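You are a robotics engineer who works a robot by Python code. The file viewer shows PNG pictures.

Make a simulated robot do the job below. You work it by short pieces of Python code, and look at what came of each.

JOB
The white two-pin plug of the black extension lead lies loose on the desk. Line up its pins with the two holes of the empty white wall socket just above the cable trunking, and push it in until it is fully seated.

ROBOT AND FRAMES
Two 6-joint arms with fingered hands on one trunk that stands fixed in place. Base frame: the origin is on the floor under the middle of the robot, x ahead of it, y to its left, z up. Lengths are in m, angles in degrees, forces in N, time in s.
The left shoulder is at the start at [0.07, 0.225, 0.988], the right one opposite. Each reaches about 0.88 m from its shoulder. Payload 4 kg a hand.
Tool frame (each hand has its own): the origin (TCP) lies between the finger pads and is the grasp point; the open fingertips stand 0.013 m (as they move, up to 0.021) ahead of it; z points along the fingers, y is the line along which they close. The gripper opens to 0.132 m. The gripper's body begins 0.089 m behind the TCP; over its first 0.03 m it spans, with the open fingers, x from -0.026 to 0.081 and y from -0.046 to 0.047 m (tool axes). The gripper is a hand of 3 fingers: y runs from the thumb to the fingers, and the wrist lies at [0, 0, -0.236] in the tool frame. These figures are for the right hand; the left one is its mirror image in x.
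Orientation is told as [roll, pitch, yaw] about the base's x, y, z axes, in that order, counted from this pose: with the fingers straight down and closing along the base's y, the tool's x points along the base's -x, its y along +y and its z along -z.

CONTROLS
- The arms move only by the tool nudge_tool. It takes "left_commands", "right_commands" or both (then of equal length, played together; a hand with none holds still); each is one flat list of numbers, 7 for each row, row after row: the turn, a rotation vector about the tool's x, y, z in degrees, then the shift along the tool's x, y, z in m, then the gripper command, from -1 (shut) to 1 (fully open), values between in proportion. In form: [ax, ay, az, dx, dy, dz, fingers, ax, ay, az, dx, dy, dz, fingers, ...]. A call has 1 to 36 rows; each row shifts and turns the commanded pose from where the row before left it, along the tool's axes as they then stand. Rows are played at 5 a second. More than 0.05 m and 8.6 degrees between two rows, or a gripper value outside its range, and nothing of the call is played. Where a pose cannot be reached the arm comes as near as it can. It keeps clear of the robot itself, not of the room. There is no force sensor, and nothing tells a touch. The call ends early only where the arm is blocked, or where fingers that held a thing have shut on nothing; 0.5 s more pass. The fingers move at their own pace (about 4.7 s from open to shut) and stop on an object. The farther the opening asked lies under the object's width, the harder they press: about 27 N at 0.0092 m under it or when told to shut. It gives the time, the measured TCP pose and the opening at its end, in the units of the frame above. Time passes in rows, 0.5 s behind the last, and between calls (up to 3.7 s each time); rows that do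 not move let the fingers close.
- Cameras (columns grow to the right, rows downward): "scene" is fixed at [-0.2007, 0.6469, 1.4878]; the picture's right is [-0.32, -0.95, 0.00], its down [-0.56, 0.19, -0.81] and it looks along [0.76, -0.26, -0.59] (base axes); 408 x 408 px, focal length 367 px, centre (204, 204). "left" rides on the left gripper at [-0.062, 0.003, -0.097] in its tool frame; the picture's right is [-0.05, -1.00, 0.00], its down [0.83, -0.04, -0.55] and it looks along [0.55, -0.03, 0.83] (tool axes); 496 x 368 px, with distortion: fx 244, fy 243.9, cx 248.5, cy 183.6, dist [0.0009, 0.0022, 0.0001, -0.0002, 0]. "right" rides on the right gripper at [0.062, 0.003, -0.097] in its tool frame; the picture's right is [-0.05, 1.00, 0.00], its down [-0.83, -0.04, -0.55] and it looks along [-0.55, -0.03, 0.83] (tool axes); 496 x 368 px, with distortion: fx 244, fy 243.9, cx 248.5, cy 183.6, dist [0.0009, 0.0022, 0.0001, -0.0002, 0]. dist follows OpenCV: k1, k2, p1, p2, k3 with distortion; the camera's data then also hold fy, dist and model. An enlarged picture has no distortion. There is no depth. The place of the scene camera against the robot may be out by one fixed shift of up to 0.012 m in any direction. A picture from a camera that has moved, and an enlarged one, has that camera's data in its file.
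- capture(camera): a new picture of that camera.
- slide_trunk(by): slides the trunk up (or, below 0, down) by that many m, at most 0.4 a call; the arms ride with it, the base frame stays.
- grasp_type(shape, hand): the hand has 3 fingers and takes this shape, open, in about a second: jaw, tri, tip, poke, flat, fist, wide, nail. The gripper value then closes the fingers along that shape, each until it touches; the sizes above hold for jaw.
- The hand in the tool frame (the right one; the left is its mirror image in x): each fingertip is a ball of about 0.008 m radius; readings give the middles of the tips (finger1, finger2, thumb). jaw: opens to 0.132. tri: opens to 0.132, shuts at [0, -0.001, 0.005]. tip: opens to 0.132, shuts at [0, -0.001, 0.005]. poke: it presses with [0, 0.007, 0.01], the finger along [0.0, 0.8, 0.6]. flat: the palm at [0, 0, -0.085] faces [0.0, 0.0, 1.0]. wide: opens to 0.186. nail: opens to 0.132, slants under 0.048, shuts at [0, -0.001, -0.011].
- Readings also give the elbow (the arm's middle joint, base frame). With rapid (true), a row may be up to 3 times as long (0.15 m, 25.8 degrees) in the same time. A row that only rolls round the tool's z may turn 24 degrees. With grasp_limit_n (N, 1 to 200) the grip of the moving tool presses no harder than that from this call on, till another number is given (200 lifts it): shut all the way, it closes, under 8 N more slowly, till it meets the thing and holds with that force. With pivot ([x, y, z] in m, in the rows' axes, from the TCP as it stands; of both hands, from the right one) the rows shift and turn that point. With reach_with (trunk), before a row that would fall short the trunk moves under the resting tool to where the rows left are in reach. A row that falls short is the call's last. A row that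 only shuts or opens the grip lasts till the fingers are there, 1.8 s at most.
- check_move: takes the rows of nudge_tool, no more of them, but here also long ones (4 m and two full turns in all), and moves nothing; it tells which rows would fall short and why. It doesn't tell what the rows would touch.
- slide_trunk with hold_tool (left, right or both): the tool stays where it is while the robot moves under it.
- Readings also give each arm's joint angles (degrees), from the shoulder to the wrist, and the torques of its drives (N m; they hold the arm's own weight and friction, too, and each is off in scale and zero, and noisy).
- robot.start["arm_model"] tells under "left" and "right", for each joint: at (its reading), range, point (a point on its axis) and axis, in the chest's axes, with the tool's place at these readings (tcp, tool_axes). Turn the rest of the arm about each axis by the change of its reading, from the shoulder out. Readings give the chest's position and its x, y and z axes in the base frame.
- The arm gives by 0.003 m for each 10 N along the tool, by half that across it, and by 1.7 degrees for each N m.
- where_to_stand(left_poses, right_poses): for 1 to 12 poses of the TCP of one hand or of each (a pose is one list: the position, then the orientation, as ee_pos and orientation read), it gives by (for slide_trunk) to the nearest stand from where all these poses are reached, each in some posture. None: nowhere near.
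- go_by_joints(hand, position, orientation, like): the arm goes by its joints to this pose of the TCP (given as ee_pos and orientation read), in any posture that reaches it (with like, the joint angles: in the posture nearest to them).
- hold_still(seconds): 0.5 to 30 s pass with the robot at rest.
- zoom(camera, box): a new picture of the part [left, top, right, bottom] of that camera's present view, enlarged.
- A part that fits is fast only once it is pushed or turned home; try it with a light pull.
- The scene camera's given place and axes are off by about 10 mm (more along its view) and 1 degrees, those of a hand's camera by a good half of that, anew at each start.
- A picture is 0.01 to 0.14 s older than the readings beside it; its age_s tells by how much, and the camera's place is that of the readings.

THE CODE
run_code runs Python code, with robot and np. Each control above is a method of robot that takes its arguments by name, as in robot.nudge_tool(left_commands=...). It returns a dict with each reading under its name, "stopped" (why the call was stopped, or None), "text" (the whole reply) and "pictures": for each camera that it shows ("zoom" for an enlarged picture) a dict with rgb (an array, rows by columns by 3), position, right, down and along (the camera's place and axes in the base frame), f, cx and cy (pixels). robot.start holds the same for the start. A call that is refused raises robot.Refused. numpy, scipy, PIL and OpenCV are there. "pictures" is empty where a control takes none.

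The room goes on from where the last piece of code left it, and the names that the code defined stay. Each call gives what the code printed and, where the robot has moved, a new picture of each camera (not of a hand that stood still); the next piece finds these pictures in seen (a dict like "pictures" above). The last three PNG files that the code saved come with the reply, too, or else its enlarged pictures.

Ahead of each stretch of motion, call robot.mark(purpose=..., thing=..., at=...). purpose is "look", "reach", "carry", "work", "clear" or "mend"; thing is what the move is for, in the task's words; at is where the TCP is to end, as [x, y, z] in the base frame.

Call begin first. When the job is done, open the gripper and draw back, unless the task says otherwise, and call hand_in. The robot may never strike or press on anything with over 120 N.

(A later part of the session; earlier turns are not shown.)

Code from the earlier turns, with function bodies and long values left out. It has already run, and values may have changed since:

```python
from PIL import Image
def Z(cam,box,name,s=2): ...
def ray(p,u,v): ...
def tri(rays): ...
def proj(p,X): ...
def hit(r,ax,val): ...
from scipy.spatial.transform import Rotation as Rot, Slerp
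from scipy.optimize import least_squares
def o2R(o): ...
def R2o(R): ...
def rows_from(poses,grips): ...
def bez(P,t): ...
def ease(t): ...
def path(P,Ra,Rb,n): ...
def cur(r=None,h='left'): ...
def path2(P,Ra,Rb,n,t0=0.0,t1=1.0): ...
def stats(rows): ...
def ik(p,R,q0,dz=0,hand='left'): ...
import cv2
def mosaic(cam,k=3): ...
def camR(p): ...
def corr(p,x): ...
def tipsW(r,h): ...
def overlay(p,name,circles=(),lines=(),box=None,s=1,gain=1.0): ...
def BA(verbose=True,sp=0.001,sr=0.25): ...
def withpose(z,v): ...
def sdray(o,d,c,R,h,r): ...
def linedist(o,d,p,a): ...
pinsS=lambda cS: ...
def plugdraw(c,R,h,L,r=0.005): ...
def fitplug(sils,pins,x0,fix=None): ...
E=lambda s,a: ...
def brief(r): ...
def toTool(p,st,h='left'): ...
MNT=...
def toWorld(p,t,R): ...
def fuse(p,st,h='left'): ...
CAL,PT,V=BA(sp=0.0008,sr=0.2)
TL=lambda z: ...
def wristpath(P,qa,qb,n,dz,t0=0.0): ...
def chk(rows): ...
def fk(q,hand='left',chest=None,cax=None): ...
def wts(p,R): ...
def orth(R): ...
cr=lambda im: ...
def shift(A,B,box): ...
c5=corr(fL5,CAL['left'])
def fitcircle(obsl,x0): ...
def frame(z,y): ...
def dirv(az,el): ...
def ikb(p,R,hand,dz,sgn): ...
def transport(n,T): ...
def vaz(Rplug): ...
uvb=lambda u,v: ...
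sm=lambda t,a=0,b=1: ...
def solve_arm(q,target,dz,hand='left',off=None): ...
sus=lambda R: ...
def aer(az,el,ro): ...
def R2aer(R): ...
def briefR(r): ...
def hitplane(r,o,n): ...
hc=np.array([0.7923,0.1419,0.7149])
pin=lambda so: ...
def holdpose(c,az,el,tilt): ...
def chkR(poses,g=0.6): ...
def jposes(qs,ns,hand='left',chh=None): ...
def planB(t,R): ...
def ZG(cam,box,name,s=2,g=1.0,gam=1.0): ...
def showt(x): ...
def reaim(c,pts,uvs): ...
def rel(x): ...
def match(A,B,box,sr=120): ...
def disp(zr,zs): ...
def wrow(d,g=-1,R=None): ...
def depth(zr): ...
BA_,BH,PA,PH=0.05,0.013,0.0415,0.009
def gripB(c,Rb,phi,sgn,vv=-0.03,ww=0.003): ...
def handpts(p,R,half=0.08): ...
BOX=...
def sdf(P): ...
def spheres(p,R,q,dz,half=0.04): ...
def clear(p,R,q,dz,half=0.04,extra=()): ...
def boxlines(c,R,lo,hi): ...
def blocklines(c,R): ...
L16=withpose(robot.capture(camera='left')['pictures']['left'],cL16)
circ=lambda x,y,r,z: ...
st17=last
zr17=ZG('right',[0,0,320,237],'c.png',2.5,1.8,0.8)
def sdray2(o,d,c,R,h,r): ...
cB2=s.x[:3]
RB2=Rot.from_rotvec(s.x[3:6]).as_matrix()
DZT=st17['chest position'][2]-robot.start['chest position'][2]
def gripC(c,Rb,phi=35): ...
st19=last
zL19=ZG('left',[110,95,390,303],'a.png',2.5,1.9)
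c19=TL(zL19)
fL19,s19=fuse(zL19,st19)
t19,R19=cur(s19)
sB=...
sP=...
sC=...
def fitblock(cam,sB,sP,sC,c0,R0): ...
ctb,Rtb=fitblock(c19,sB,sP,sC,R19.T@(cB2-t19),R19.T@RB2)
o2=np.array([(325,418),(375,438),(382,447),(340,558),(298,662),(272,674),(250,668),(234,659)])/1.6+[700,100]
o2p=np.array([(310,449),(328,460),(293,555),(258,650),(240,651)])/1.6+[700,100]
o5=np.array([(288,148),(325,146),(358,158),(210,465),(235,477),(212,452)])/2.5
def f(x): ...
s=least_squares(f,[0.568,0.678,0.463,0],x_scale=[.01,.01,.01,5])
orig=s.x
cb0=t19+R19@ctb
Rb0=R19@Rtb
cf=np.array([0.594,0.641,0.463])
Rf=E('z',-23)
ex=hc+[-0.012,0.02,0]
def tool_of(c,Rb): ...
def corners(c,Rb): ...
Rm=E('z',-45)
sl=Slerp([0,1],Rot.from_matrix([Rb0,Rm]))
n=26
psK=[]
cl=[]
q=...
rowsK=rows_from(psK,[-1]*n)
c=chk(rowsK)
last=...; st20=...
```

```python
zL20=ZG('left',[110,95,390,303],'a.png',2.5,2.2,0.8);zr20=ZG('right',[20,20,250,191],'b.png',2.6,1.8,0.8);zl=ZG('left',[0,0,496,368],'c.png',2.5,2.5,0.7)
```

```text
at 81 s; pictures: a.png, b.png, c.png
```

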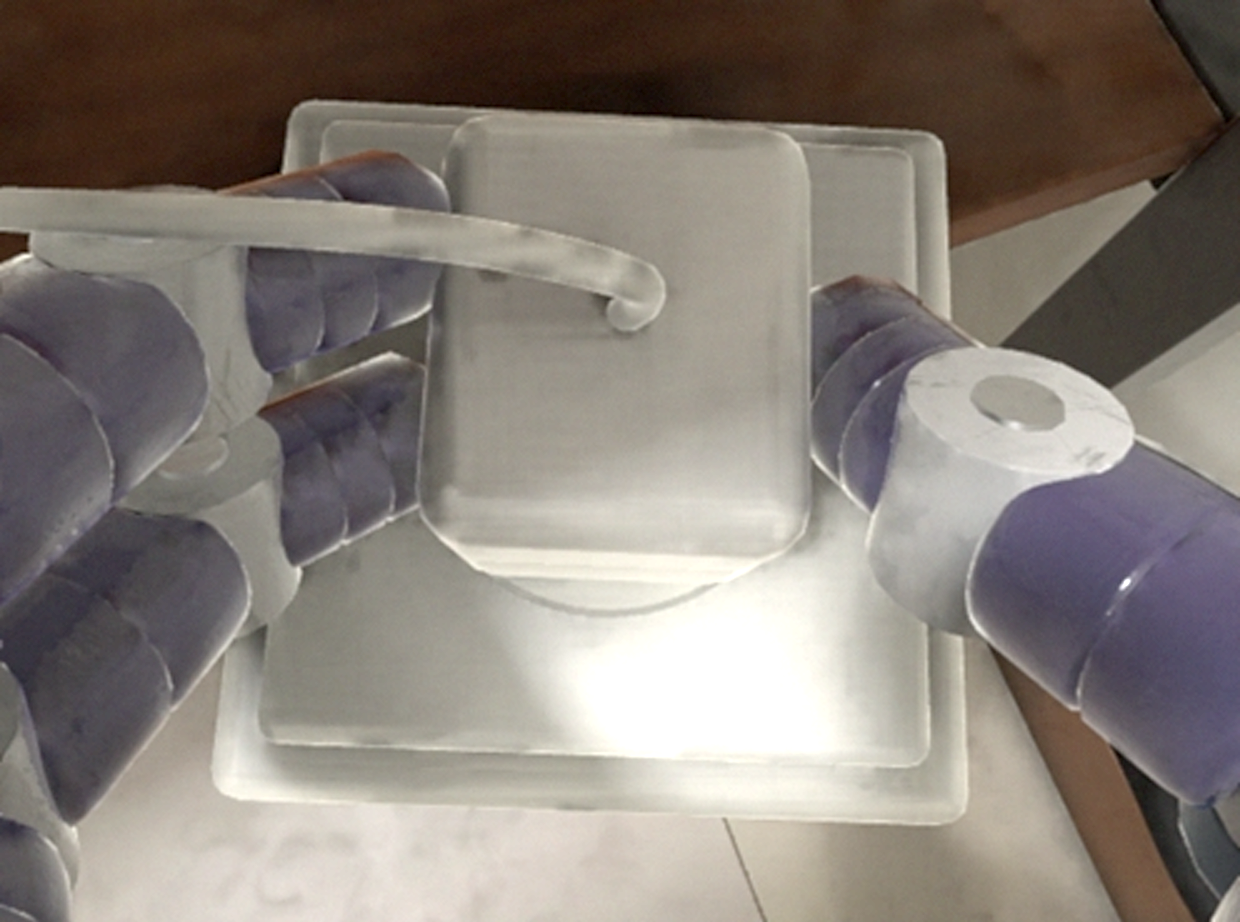

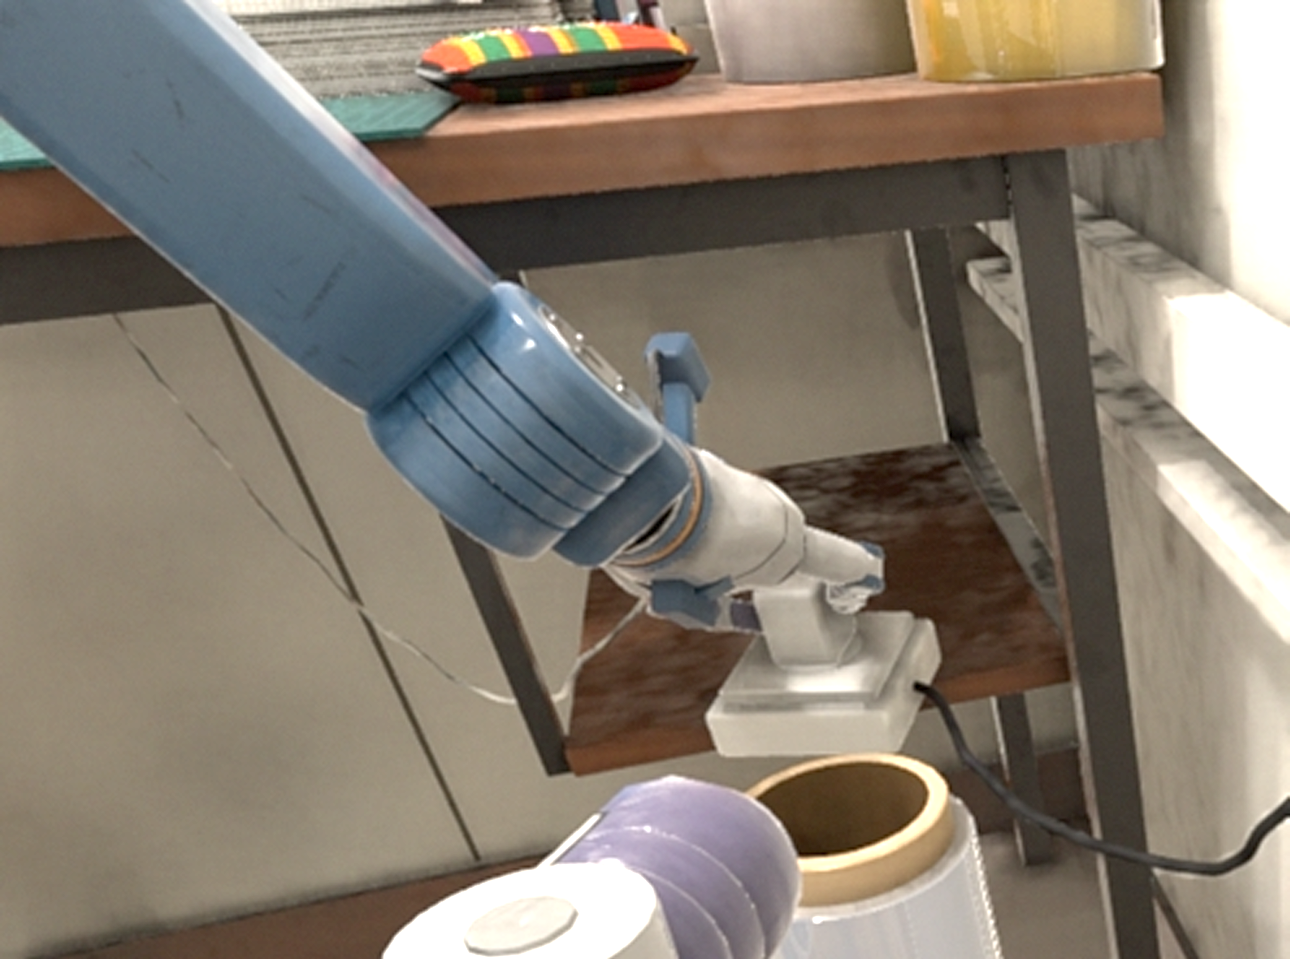

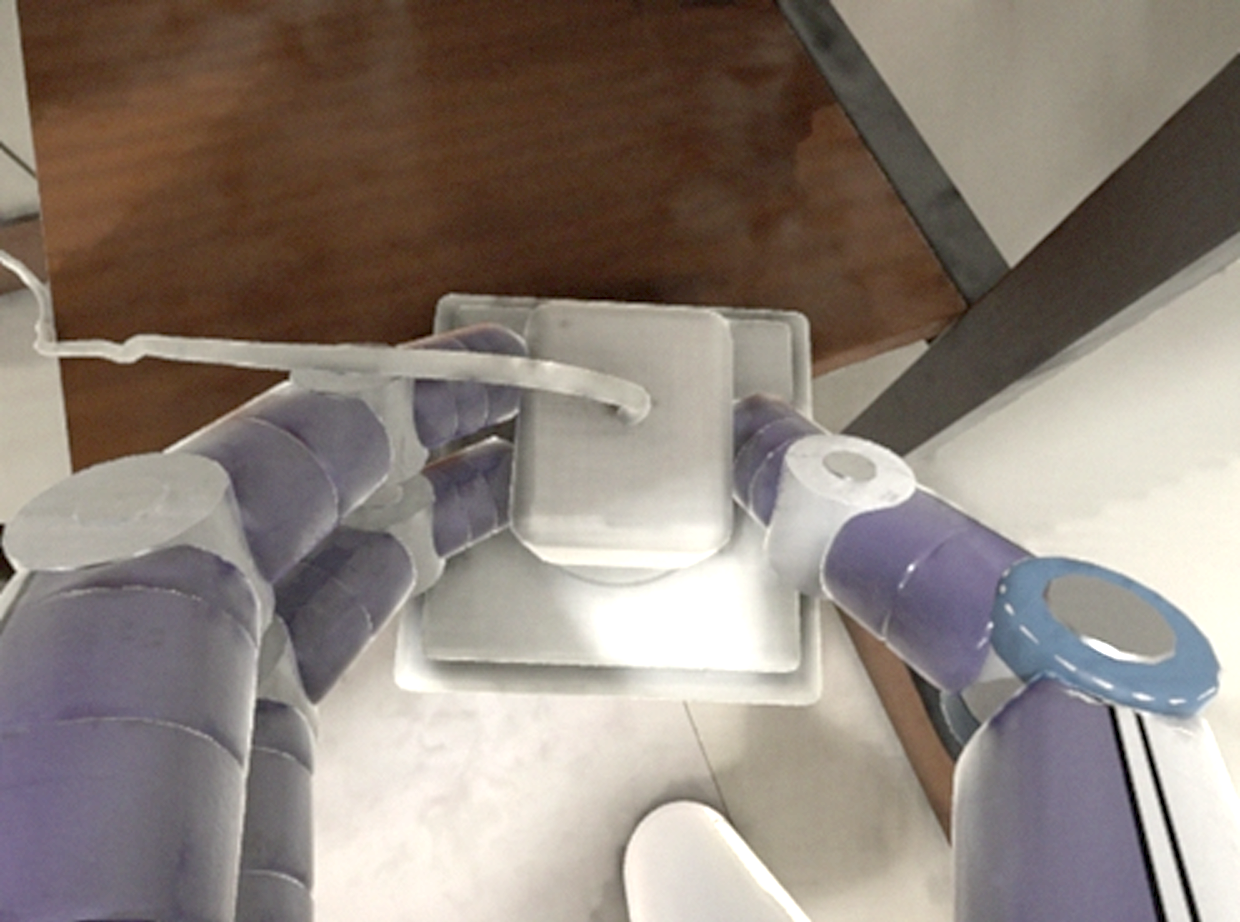

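```python
c20=TL(zL20);fL20,s20=fuse(zL20,st20);t20,R20=cur(s20)
sB=np.array([(305,100),(290,112),(283,170),(450,105),(800,123),(928,131),(944,146),(950,310),(964,645),(968,805),(952,825),(600,811),(232,798),(213,778),(224,660)])/2.5
sP=np.array([(333,121),(323,135),(440,126),(815,145),(900,149),(911,162),(916,280),(926,630),(929,752),(913,767),(272,743),(260,725),(269,630)])/2.5
sC=np.array([(485,116),(620,121),(770,128),(798,143),(810,180),(811,350),(811,510),(802,540),(765,562),(725,583),(485,573),(450,547),(422,518),(417,490),(430,330),(445,160),(460,126)])/2.5
ctb2,Rtb2=fitblock(c20,sB,sP,sC,ctb,Rtb);print(ctb2,ctb,Rot.from_matrix(Rtb2@Rtb.T).as_rotvec(degrees=True))
print('tips in block',[(Rtb2.T@(np.array(t)-ctb2)*1000).round(1) for t in st20['left_fingertips']],[(Rtb.T@(np.array(t)-ctb)*1000).round(1) for t in st20['left_fingertips']])
cb20=t20+R20@ctb2;Rb20=R20@Rtb2;print(cb20,Rb20.T,min(p[0][2] for p in corners(cb20,Rb20)))
cl_=withpose(zl,corr(fL20,CAL['left']))
for z in (0.445,0.45): print(z,[hit(ray(cl_,u/2.5,v/2.5),2,z).round(3) for u,v in [(968,305),(815,362),(20,0),(71,470)]])
fR20,_=fuse(zr20,st20,'right');cr20=corr(fR20,CAL['right'])
overlay(cr20,'a.png',lines=blocklines(cb20,Rb20)+boxlines(np.zeros(3),np.eye(3),*BOX['shelf']),s=2.6,gain=2)
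z1=ZG('right',[0,0,320,237],'b.png',2.5,1.8,0.8)
print('roll',match(zr17['rgb'],z1['rgb'],(255,238,305,300)),'leg',match(zr17['rgb'],z1['rgb'],(300,45,360,110)),'plug',match(zr17['rgb'],z1['rgb'],(442,110,485,168)))
```

```text
1.9022917712115985
[ 0.0396 -0.0007  0.0392] [ 0.0378 -0.0007  0.0299] [ 0.2448 -5.6762  0.2975]
tips in block [array([-23.6,   9.7,  61.4]), array([-24. ,  -5.7,  43.8]), array([23. ,  0.5, 53.6])] [array([-23.4,  10. ,  55.1]), array([-24. ,  -3.5,  36. ]), array([23. ,  1.3, 46.3])]
[0.5963 0.5886 0.4734] [[ 0.9194 -0.3934  0.0057]
 [ 0.3912  0.9156  0.0934]
 [-0.0419 -0.0837  0.9956]] 0.4555314954875498
0.445 [array([0.744, 0.617, 0.445]), array([0.681, 0.615, 0.445]), array([0.447, 0.876, 0.445]), array([0.445, 0.661, 0.445])]
0.45 [array([0.74 , 0.615, 0.45 ]), array([0.678, 0.614, 0.45 ]), array([0.45 , 0.867, 0.45 ]), array([0.449, 0.658, 0.45 ])]
roll (array([ 0.0409, -0.8767], dtype=float32), 0.977) leg (array([-0.1145, -1.0339], dtype=float32), 0.99) plug (array([ 1.3741, -1.9041], dtype=float32), 0.974)
at 81 s; pictures: a.png, b.png
```

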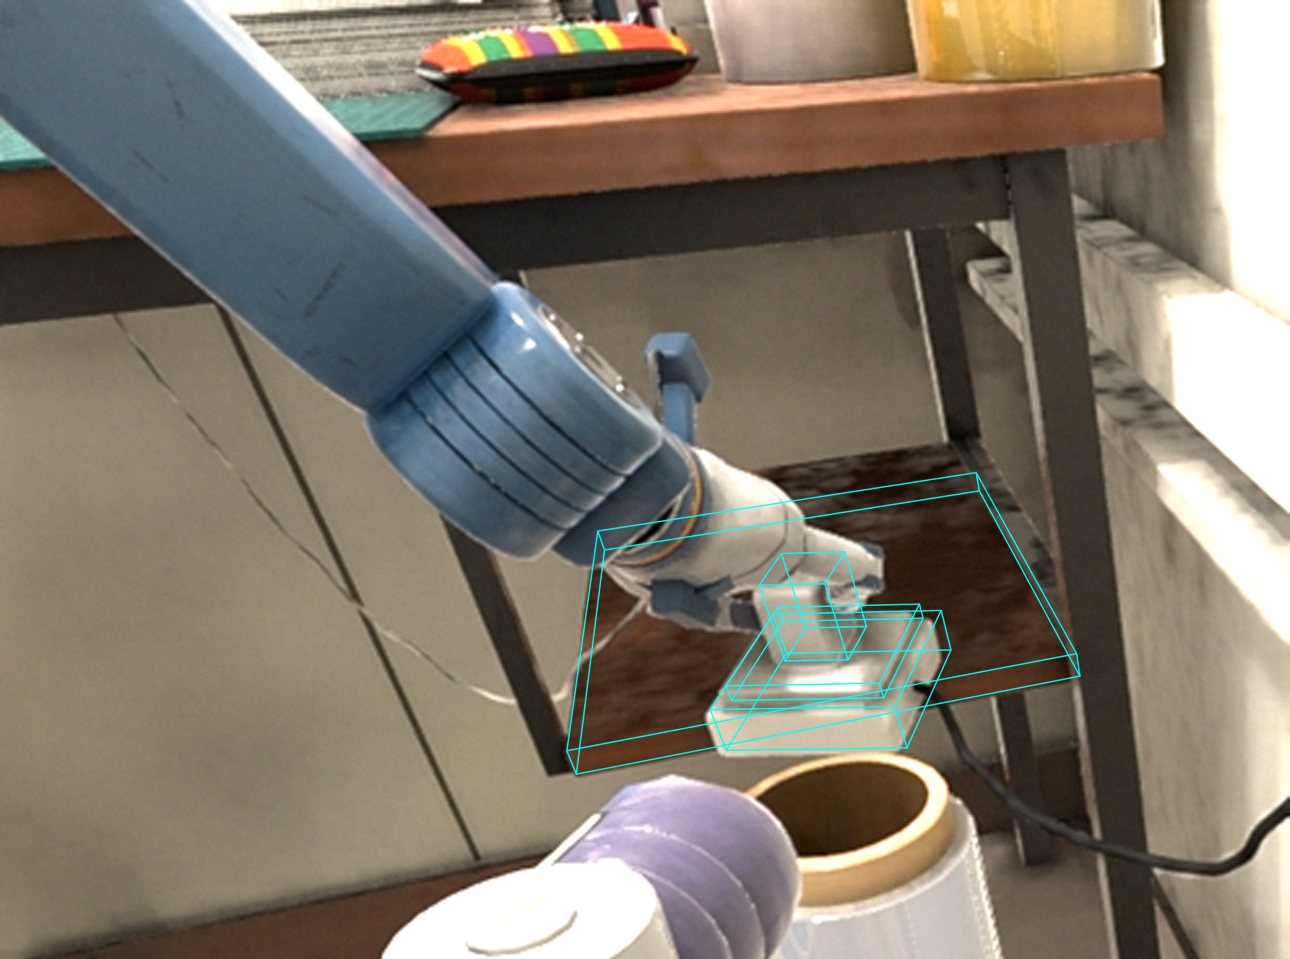

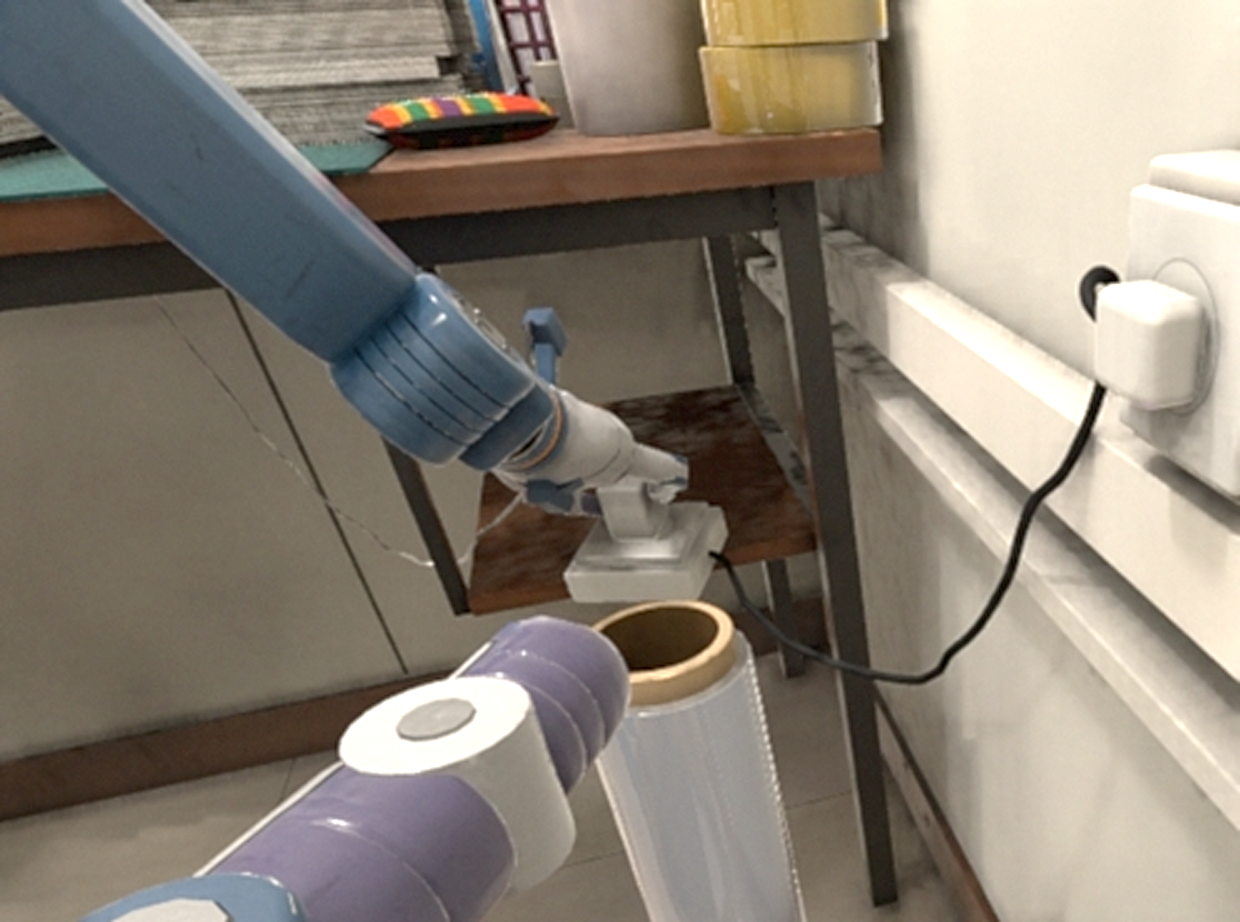

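```python
cr17=corr(fuse(zr17,st17,'right')[0],CAL['right'])
cL=np.array([(455,352),(478,382),(500,415),(545,450),(580,476),(620,492),(660,516),(720,541),(780,575),(830,605),(880,637),(940,672),(1003,707)],float)/2.5
dense=np.vstack([np.linspace(a,b,20) for a,b in zip(cL[:-1],cL[1:])])
C=[]
for uv in [(808,818),(840,800),(872,776),(900,748),(938,716),(955,668),(990,618),(1012,560),(1028,510),(1060,477),(1088,425)]:
    rs=[tri([ray(cr17,uv[0]/2.5,uv[1]/2.5),ray(L16,*w)]) for w in dense];e=np.array([r[1][0] for r in rs])
    print(uv,[(dense[i]*2.5).round().tolist()+rs[i][0].round(3).tolist() for i in range(0,len(e)) if e[i]<=e[max(0,i-1)] and e[i]<=e[min(len(e)-1,i+1)] and e[i]<0.004][:3])
# present cord, taken to hang in the upright plane through its ends
A_=cb20+Rb20[:,0]*0.07;B_=np.array([0.78,0.21,0.72]);nn=np.cross(B_-A_,[0,0,1]);cz=withpose(z1,cr20)
Cn=np.array([hitplane(ray(cz,u/2.5,v/2.5),A_,nn) for u,v in [(728,568),(745,604),(785,641),(840,665),(900,678),(935,672),(975,632),(1005,580),(1028,510),(1060,472),(1090,420)]]);print(Cn.round(3))
```

```text
(808, 818) [[455.0, 352.0, 0.668, 0.466, 0.262]]
(840, 800) [[545.0, 450.0, 0.685, 0.399, 0.329], [549.0, 453.0, 0.685, 0.397, 0.331]]
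(872, 776) [[618.0, 491.0, 0.707, 0.369, 0.37], [620.0, 492.0, 0.707, 0.368, 0.371]]
(900, 748) [[682.0, 525.0, 0.724, 0.346, 0.407]]
(938, 716) [[755.0, 561.0, 0.746, 0.321, 0.445]]
(955, 668) [[830.0, 605.0, 0.753, 0.302, 0.491], [833.0, 607.0, 0.753, 0.301, 0.492]]
(990, 618) [[924.0, 663.0, 0.766, 0.274, 0.539], [940.0, 672.0, 0.766, 0.27, 0.544]]
(1012, 560) [[1003.0, 707.0, 0.774, 0.26, 0.577]]
(1028, 510) []
(1060, 477) []
(1088, 425) []
[[0.649 0.595 0.441]
 [0.656 0.576 0.415]
 [0.677 0.513 0.408]
 [0.705 0.431 0.428]
 [0.731 0.355 0.457]
 [0.744 0.316 0.482]
 [0.757 0.276 0.53 ]
 [0.766 0.251 0.573]
 [0.772 0.234 0.618]
 [0.779 0.214 0.643]
 [0.784 0.197 0.67 ]]
at 81 s; pictures: none, as the robot has not moved
```

```python
ctb,Rtb=ctb2,Rtb2
q20=np.array(st20['left_joint angles'])
for tilt in (0,2,4):
    Rb=Rf@E('x',tilt)
    for dzz in (0.008,0):
        p,R=tool_of(cf+[0,0,dzz],Rb);q,e=ik(p,R,q20,DZT);print(tilt,dzz,p.round(3),q.round(),clear(p,R,q,DZT,0.026))
# true size of camera housing and forearm, against the model
q,_=ik(t20,R20,q20,DZT)
sp=[(s[0],s[1]) for s in spheres(t20,R20,q,DZT,0.026) if s[2] in('cam','forearm','wrist','elbow')]
overlay(cr20,'a.png',sp,s=2.6,gain=2)
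zs=ZG('scene',[130,200,270,340],'b.png');overlay(withpose(zs,V['S']),'b.png',sp,s=2.5,gain=1.5);
```

```text
0 0.008 [0.593 0.64  0.527] [124.  40.   0.  82.  69.  40.  32.] [(0.015, 'apron', 'cam'), (0.02, 'desk', 'forearm'), (0.054, 'shelf', 'finger')]
0 0 [0.593 0.64  0.519] [123.  40.   0.  81.  69.  40.  34.] [(0.021, 'desk', 'forearm'), (0.023, 'apron', 'cam'), (0.046, 'shelf', 'finger')]
2 0.008 [0.592 0.638 0.527] [124.  40.   0.  83.  65.  42.  37.] [(0.017, 'apron', 'cam'), (0.026, 'desk', 'forearm'), (0.053, 'shelf', 'finger')]
2 0 [0.592 0.638 0.519] [122.  39.   0.  83.  65.  41.  38.] [(0.025, 'apron', 'cam'), (0.026, 'desk', 'forearm'), (0.045, 'shelf', 'finger')]
4 0.008 [0.591 0.636 0.526] [123.  39.   0.  84.  62.  44.  41.] [(0.018, 'apron', 'cam'), (0.031, 'desk', 'forearm'), (0.053, 'shelf', 'finger')]
4 0 [0.591 0.636 0.518] [122.  39.   0.  84.  62.  43.  42.] [(0.026, 'apron', 'cam'), (0.032, 'desk', 'forearm'), (0.045, 'shelf', 'finger')]
at 81 s; pictures: a.png, b.png
```

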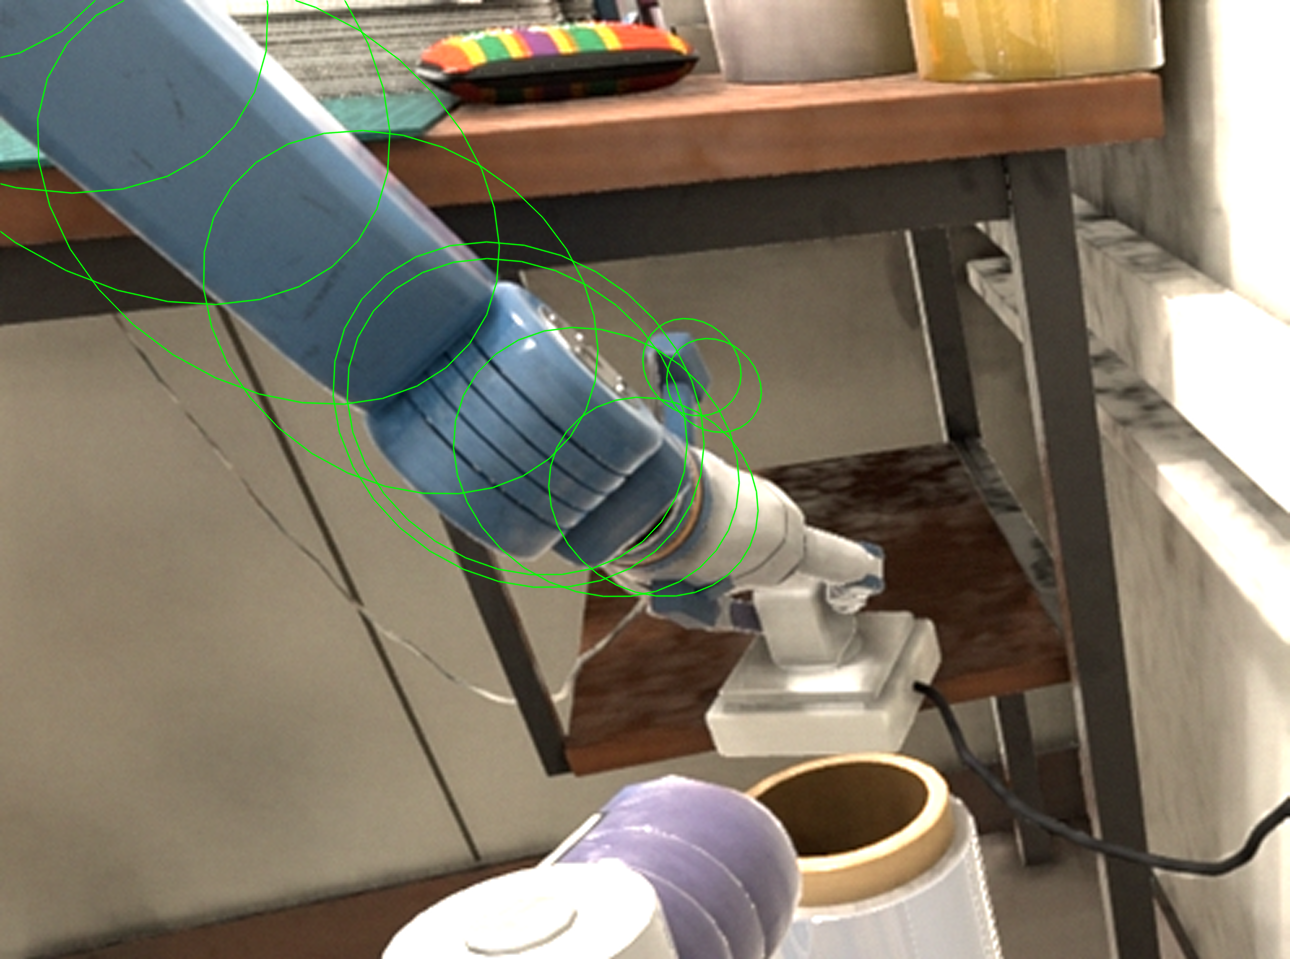

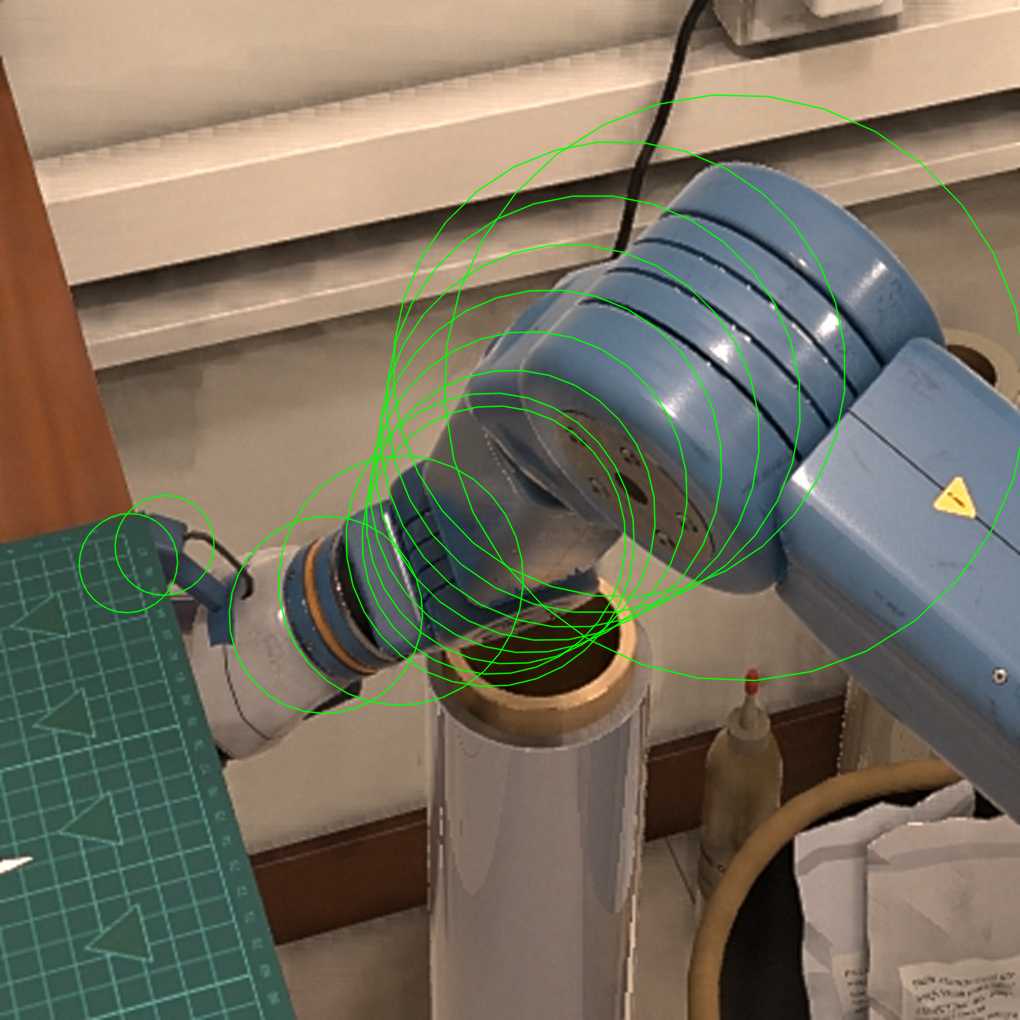

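```python
import inspect
print(last['text'])
print(t20,R2o(R20),cb20,Rb20,cf,Rf)
```

```text
clock: 81.1
left_ee_pos: [0.5934, 0.5828, 0.5284]
left_orientation: [-0.5, -52.6, 67.5]
left_gripper_width: 0.0318
left_shape: jaw
left_fingertips: [[-0.0121, 0.0229, 0.0047], [0.0113, 0.0234, 0.0054], [0.0, -0.0236, 0.0031]]
left_joint angles: [124.0, 32.5, 0.0, 91.5, 61.5, 48.0, 49.4]
left_joint torques: [13.09, -7.47, 1.36, -6.51, -0.65, 1.23, -0.24]
left_elbow: [0.3095, 0.4007, 0.9362]
right_ee_pos: [0.6399, -0.0604, 0.74]
right_orientation: [4.0, 87.0, -105.9]
right_gripper_width: 0.0858
right_shape: jaw
right_fingertips: [[0.012, 0.0507, 0.0051], [-0.012, 0.0511, 0.0056], [-0.0008, -0.0522, 0.0041]]
right_joint angles: [131.6, 9.9, 0.0, 94.0, 94.6, -75.2, -55.1]
right_joint torques: [16.21, -0.89, 0.47, -3.48, 0.35, -0.72, -0.04]
right_elbow: [0.3298, -0.2817, 0.9948]
left joints allow a turn about the tool's z of: [220.0, -120.0]
trunk travel left (down, up): [-0.341, 0.499]
chest position: [0.0159, 0.0002, 0.8074]
chest axes: [[0.9998, 0.0, -0.0194], [0.0, 1.0, -0.0003], [0.0194, 0.0003, 0.9998]]
[0.5926 0.5825 0.5287] [ -0.5301 -52.6135  67.5269] [0.5963 0.5886 0.4734] [[ 0.9194  0.3912 -0.0419]
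 [-0.3934  0.9156 -0.0837]
 [ 0.0057  0.0934  0.9956]] [0.594 0.641 0.463] [[ 0.9205  0.3907  0.    ]
 [-0.3907  0.9205 -0.    ]
 [-0.      0.      1.    ]]
at 81 s; pictures: none, as the robot has not moved
```

```python
zr21=ZG('right',[0,0,320,237],'a.png',2,1.4,0.8)
pl=robot.capture(camera='left')['pictures']['left']
Image.fromarray(cv2.resize(pl['rgb'],None,fx=2,fy=2,interpolation=cv2.INTER_CUBIC)).save('b.png')
ps=robot.capture(camera='scene')['pictures']['scene']
Image.fromarray(cv2.resize(ps['rgb'],None,fx=2,fy=2,interpolation=cv2.INTER_CUBIC)).save('c.png')
print(BH,ctb,Rtb)
```

```text
0.013 [ 0.0396 -0.0007  0.0392] [[ 0.0028 -0.6787 -0.7344]
 [-1.     -0.0047  0.0005]
 [-0.0038  0.7344 -0.6787]]
at 81 s; pictures: a.png, b.png, c.png
```

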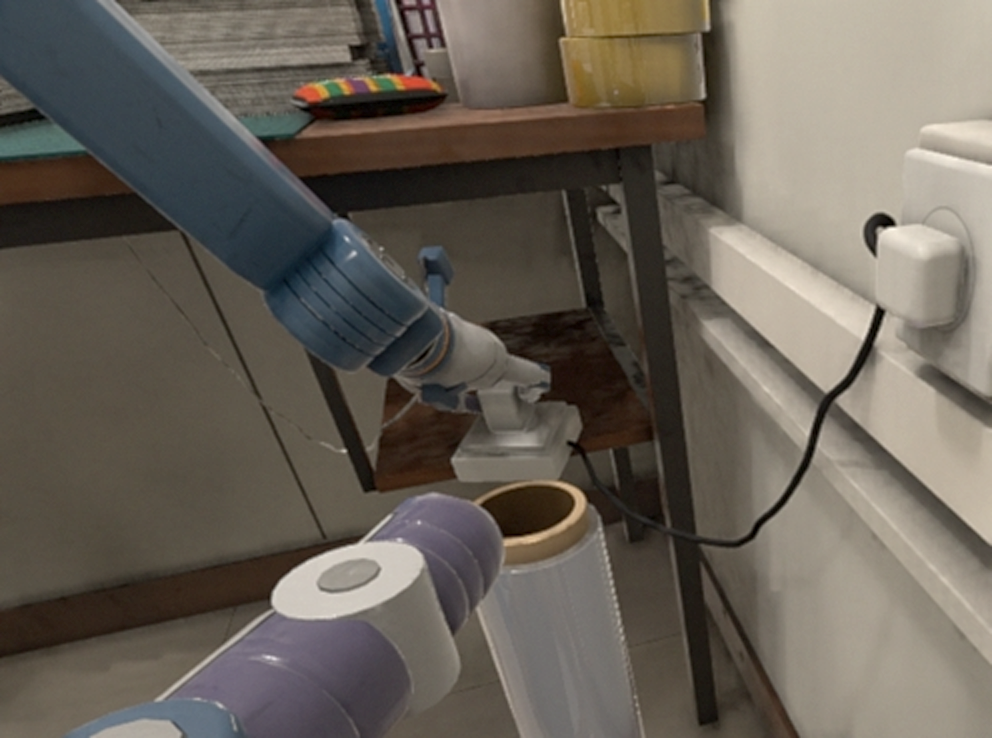

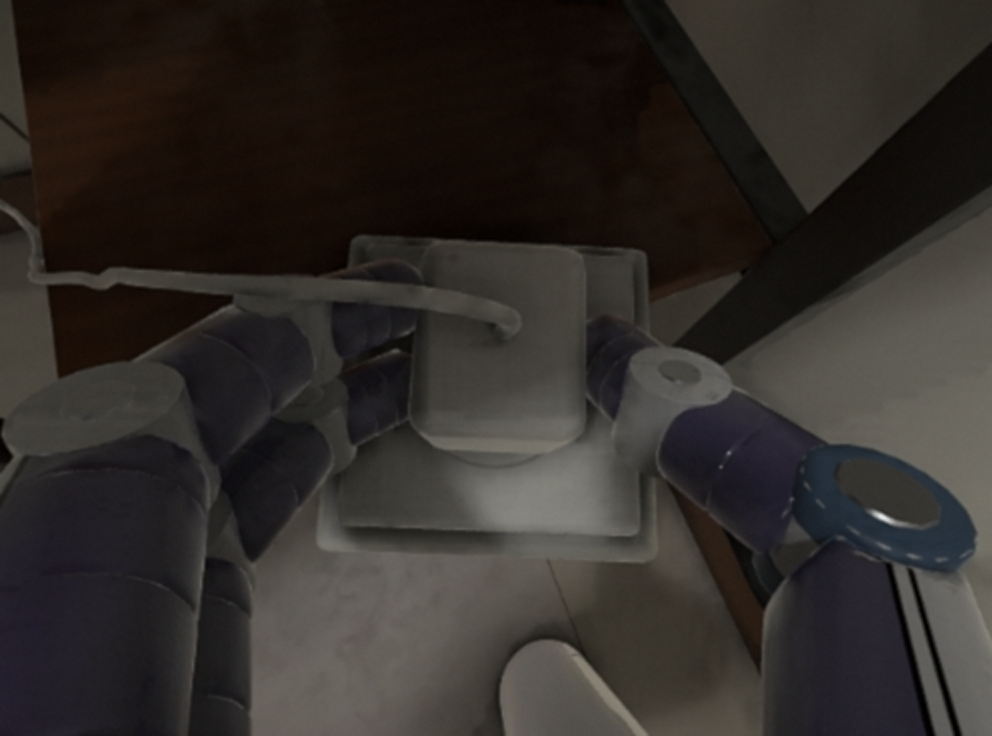

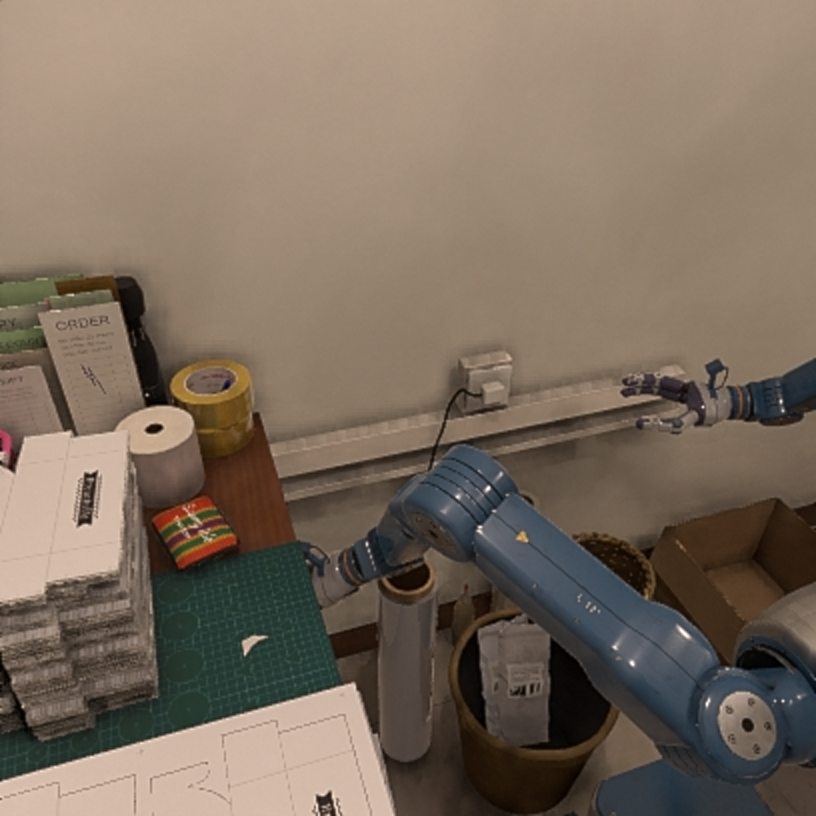

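```python
ca=cf+[0,0,0.010]
Ra=Rf@E('x',1.0)
bp=path2([cb20,(cb20+ca)/2+[0,0,0.003],ca],Rb20,Ra,8)
poses=[tool_of(c,R) for c,R in bp]
q=np.array(last['left_joint angles'])
for (p,R),(c,Rb) in zip(poses,bp):
    q,e=ik(p,R,q,DZT)
    print(p,R2o(R).round(1),q.round(0),round(e,4),clear(p,R,q,DZT,0.025),min(x[0][2] for x in corners(c,Rb)).round(4))
rows=rows_from(poses,[-1]*8)
print(chk(rows))
```

```text
[0.5926 0.5825 0.5287] [ -0.5 -52.6  67.5] [124.  32.   0.  91.  62.  48.  49.] 0.0 [(0.041, 'apron', 'cam'), (0.056, 'desk', 'cam'), (0.059, 'shelf', 'finger')] 0.4555
[0.5926 0.5872 0.5292] [ -0.5 -52.2  67.5] [124.  33.   0.  91.  62.  47.  48.] 0.0 [(0.037, 'apron', 'cam'), (0.054, 'desk', 'cam'), (0.058, 'shelf', 'finger')] 0.4563
[0.5925 0.5939 0.5297] [ -0.4 -51.7  67.5] [124.  34.   0.  90.  62.  47.  46.] 0.0 [(0.031, 'apron', 'cam'), (0.053, 'desk', 'cam'), (0.057, 'shelf', 'finger')] 0.4572
[0.5925 0.6019 0.5301] [ -0.3 -51.1  67.4] [125.  35.   0.  89.  63.  46.  44.] 0.0 [(0.024, 'apron', 'cam'), (0.052, 'desk', 'cam'), (0.057, 'shelf', 'finger')] 0.4581
[0.5925 0.6106 0.5302] [ -0.2 -50.4  67.4] [125.  37.   0.  88.  64.  45.  42.] 0.0 [(0.018, 'apron', 'cam'), (0.051, 'desk', 'cam'), (0.057, 'shelf', 'finger')] 0.4588
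[0.5924 0.6192 0.5301] [ -0.2 -49.8  67.3] [125.  38.   0.  86.  65.  44.  40.] 0.0 [(0.014, 'apron', 'cam'), (0.042, 'desk', 'forearm'), (0.057, 'shelf', 'finger')] 0.4592
[0.5924 0.6272 0.5297] [ -0.1 -49.1  67.3] [125.  39.   0.  85.  66.  43.  37.] 0.0 [(0.013, 'apron', 'cam'), (0.034, 'desk', 'forearm'), (0.056, 'shelf', 'finger')] 0.4594
[0.5923 0.6339 0.5291] [ -0.  -48.6  67.3] [124.  39.   0.  84.  67.  42.  36.] 0.0 [(0.014, 'apron', 'cam'), (0.028, 'desk', 'forearm'), (0.056, 'shelf', 'finger')] 0.4593
[0.5923 0.6386 0.5287] [  0.  -48.3  67.2] [124.  40.   0.  83.  67.  41.  34.] 0.0 [(0.014, 'apron', 'cam'), (0.023, 'desk', 'forearm'), (0.055, 'shelf', 'finger')] 0.4591
every row is in reach
at 81 s; pictures: scene
```

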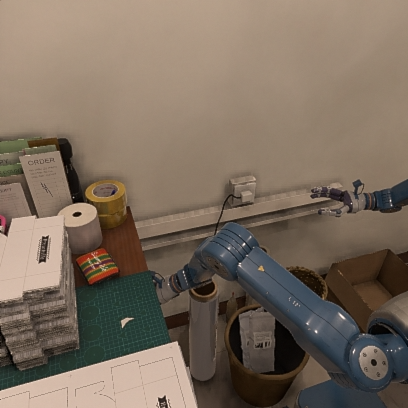

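```python
ca=cf+[0,0,0.007]
bp=path2([cb20,(cb20+ca)/2+[0,0,0.002],ca],Rb20,Ra,9)
poses=[tool_of(c,R) for c,R in bp]
rows=rows_from(poses,[-1]*9)
robot.mark(purpose='mend',thing="put the extension lead's socket block back on its shelf",at=[float(v) for v in tool_of(cf,Rf)[0]])
last=robot.nudge_tool(left_commands=rows);brief(last)
cmd21=poses[-1]
zr22=ZG('right',[0,0,320,237],'a.png',2,1.4,0.8)
zr22b=ZG('right',[110,90,230,179],'b.png',2,1.6,0.8)
pl22=robot.capture(camera='left')['pictures']['left']
Image.fromarray(cv2.resize((np.clip(pl22['rgb']/255.*1.8,0,1)**0.8*255).astype(np.uint8),None,fx=2,fy=2,interpolation=cv2.INTER_CUBIC)).save('c.png')
```

```text
stopped None
clock 83.7
left_ee_pos [0.5917, 0.6387, 0.5262]
left_orientation [0.6, -48.5, 67.0]
left_gripper_width 0.0318
left_fingertips [[-0.0121, 0.0229, 0.0047], [0.0113, 0.0234, 0.0054], [0.0, -0.0236, 0.0031]]
left_joint angles [123.7, 39.5, 0.0, 82.5, 67.3, 41.4, 34.5]
left_joint torques [12.38, -8.87, 1.22, -7.09, -0.74, 0.97, -0.31]
at 84 s; pictures: scene, left, a.png, b.png, c.png
```

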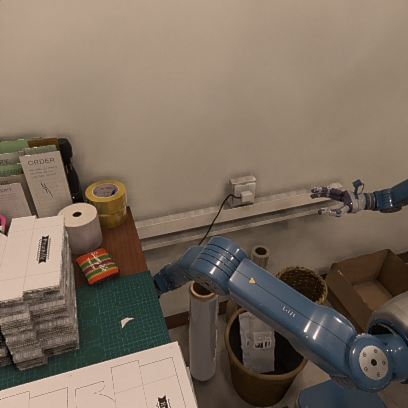

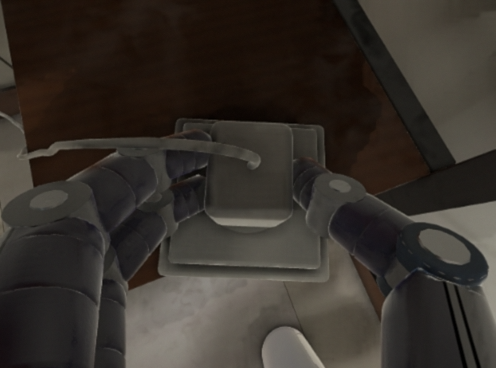

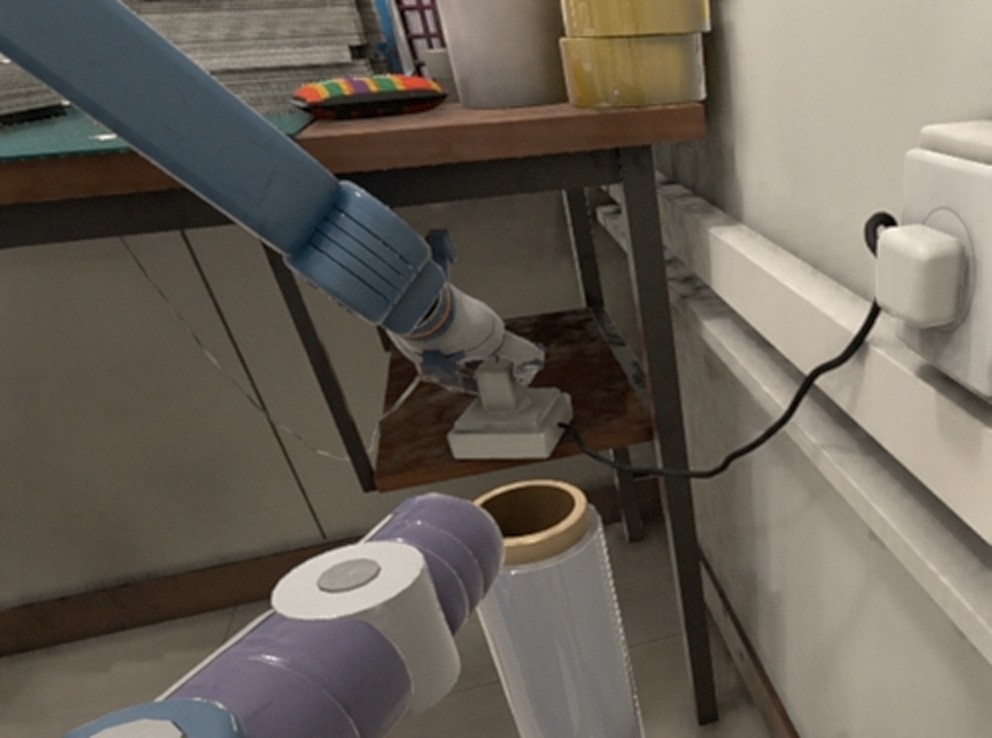

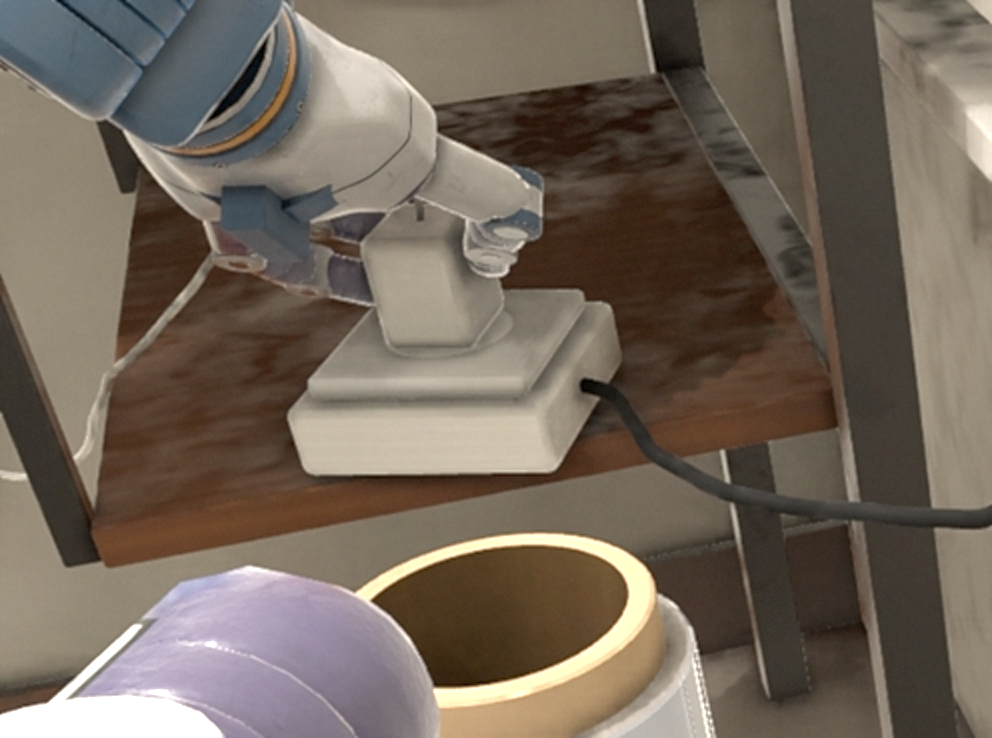

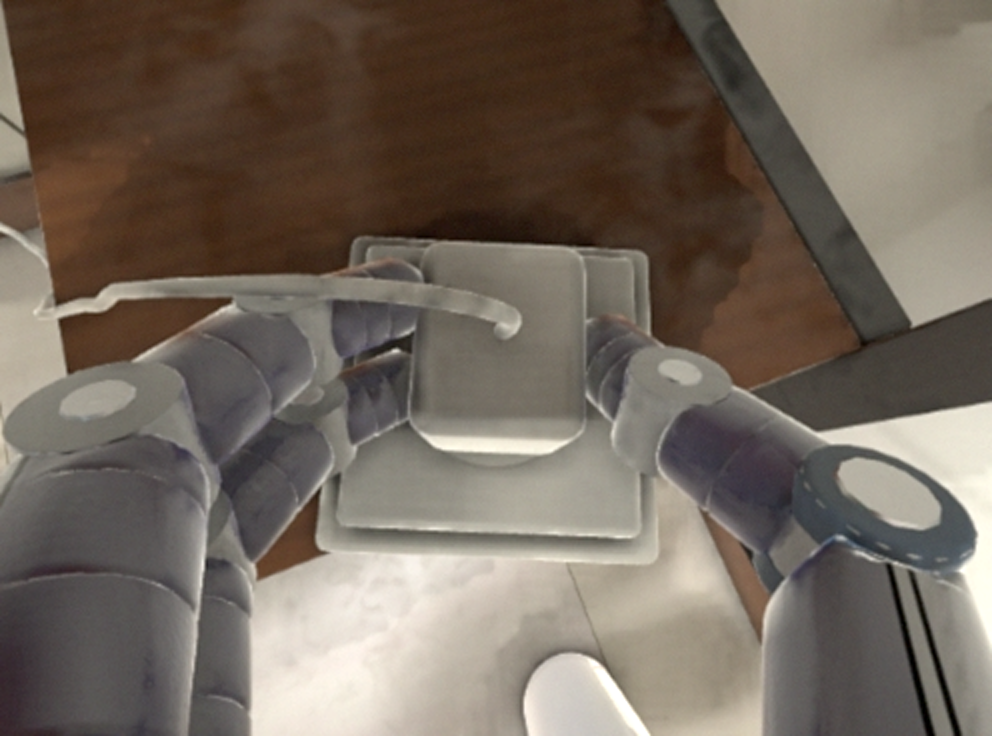

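```python
cl22,st22=fuse(pl22,last,'left')
t22,R22=cur(st22,'left')
cb22=t22+R22@ctb;Rb22=R22@Rtb
print(cb22,Rot.from_matrix(Rb22).as_euler('xyz',degrees=True),np.linalg.norm(cb22[:2]-orig[:2]))
print({k:v for k,v in cr20.items() if k!='rgb'})
print({k:v for k,v in zr22.items() if k!='rgb'})
print(CAL.keys(), MNT.keys())
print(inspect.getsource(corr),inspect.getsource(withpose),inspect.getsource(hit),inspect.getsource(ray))
```

```text
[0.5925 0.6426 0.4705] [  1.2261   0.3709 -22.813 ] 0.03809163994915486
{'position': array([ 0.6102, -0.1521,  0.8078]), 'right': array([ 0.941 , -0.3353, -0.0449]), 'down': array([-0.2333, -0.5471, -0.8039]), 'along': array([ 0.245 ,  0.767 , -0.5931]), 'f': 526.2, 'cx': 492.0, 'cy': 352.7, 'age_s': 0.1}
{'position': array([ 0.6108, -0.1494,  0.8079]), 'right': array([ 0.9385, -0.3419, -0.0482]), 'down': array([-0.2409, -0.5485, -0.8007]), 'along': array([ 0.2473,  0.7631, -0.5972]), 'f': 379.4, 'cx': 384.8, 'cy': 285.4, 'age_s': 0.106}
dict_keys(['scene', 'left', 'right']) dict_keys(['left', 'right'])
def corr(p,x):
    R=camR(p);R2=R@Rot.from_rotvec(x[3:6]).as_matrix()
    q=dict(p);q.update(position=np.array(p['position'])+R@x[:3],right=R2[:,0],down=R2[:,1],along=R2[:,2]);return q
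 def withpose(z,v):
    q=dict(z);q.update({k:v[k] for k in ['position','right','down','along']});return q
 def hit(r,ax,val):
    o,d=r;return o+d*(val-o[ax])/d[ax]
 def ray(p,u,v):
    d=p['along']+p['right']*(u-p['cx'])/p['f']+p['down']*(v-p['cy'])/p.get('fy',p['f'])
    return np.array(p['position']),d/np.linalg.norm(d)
at 84 s; pictures: none, as the robot has not moved
```

```python
c22=withpose(zr22,cr20);c22b=withpose(zr22b,cr20)
overlay(c22b,'b.png',lines=blocklines(cb22,Rb22)+[(np.array([0.446,0.613,0.45]),np.array([0.74,0.613,0.45]))],s=2,gain=1.6)
ex=cb22+Rb22@[0.05,0,0]
print(proj(c22,ex)*2)
px=np.array([(563,426),(572,432),(585,450),(615,465),(660,472),(705,474),(720,470),(730,457),(760,440),(788,414),(812,376),(842,358),(862,332),(876,305),(885,270),(872,240)])/2
pe=hit(ray(c22,876/2,225/2),1,0.175);print(pe)
n=np.cross(pe-ex,[0,0,1]);n/=np.linalg.norm(n)
P=[]
for uv in px:
    o,d=ray(c22,*uv);P.append(o+d*((ex-o)@n)/(d@n))
P=np.array(P);print(P)
print(np.linalg.norm(np.diff(P,axis=0),axis=1).sum(),np.linalg.norm(P[0]-P[-1]))
zs=ZG('scene',[180,165,280,265],'a.png',2,1.3,0.8)
overlay(cl22,'c.png',lines=blocklines(cb22,Rb22)+blocklines(orig,np.eye(3))+[(np.array([0.446,0.613,0.45]),np.array([0.74,0.613,0.45]))],s=2,gain=1.6)
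```

```text
[563.2256 419.9389]
[0.7733 0.175  0.7292]
[[0.6372 0.628  0.4614]
 [0.644  0.6052 0.4631]
 [0.6518 0.5794 0.4527]
 [0.6726 0.5103 0.4649]
 [0.7    0.4189 0.4974]
 [0.7221 0.3454 0.528 ]
 [0.7286 0.3236 0.5409]
 [0.7331 0.309  0.5576]
 [0.7441 0.272  0.5853]
 [0.7531 0.2422 0.6142]
 [0.7598 0.2198 0.6449]
 [0.767  0.196  0.6621]
 [0.7712 0.1819 0.6793]
 [0.7739 0.1731 0.6944]
 [0.7753 0.1683 0.7112]
 [0.7726 0.1772 0.7225]]
0.5893676857472037 0.5383016940636461
Traceback (most recent call last):
  File "code98", line 14, in <module>
    overlay(cl22,'c.png',lines=blocklines(cb22,Rb22)+blocklines(orig,np.eye(3))+[(np.array([0.446,0.613,0.45]),np.array([0.74,0.613,0.45]))],s=2,gain=1.6)
                                                     ~~~~~~~~~~^^^^^^^^^^^^^^^^
  File "code79", line 5, in blocklines
    def blocklines(c,R): return boxlines(c,R,(-.05,-.05,-BH),(.05,.05,BH))+boxlines(c,R,(-PA,-PA,BH),(PA,PA,BH+PH))+boxlines(c,R,(-.0175,-.0175,BH+PH),(.0175,.0175,BH+PH+.045))
                                ~~~~~~~~^^^^^^^^^^^^^^^^^^^^^^^^^^^^^^^^^^
  File "code79", line 3, in boxlines
    P={k:c+R@np.array([(lo,hi)[k[i]][i] for i in range(3)]) for k in itertools.product((0,1),repeat=3)}
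         ~^~~~~~~~~~~~~~~~~~~~~~~~~~~~~~~~~~~~~~~~~~~~~~~~~
ValueError: operands could not be broadcast together with shapes (4,) (3,)
at 84 s; pictures: b.png, a.png
```

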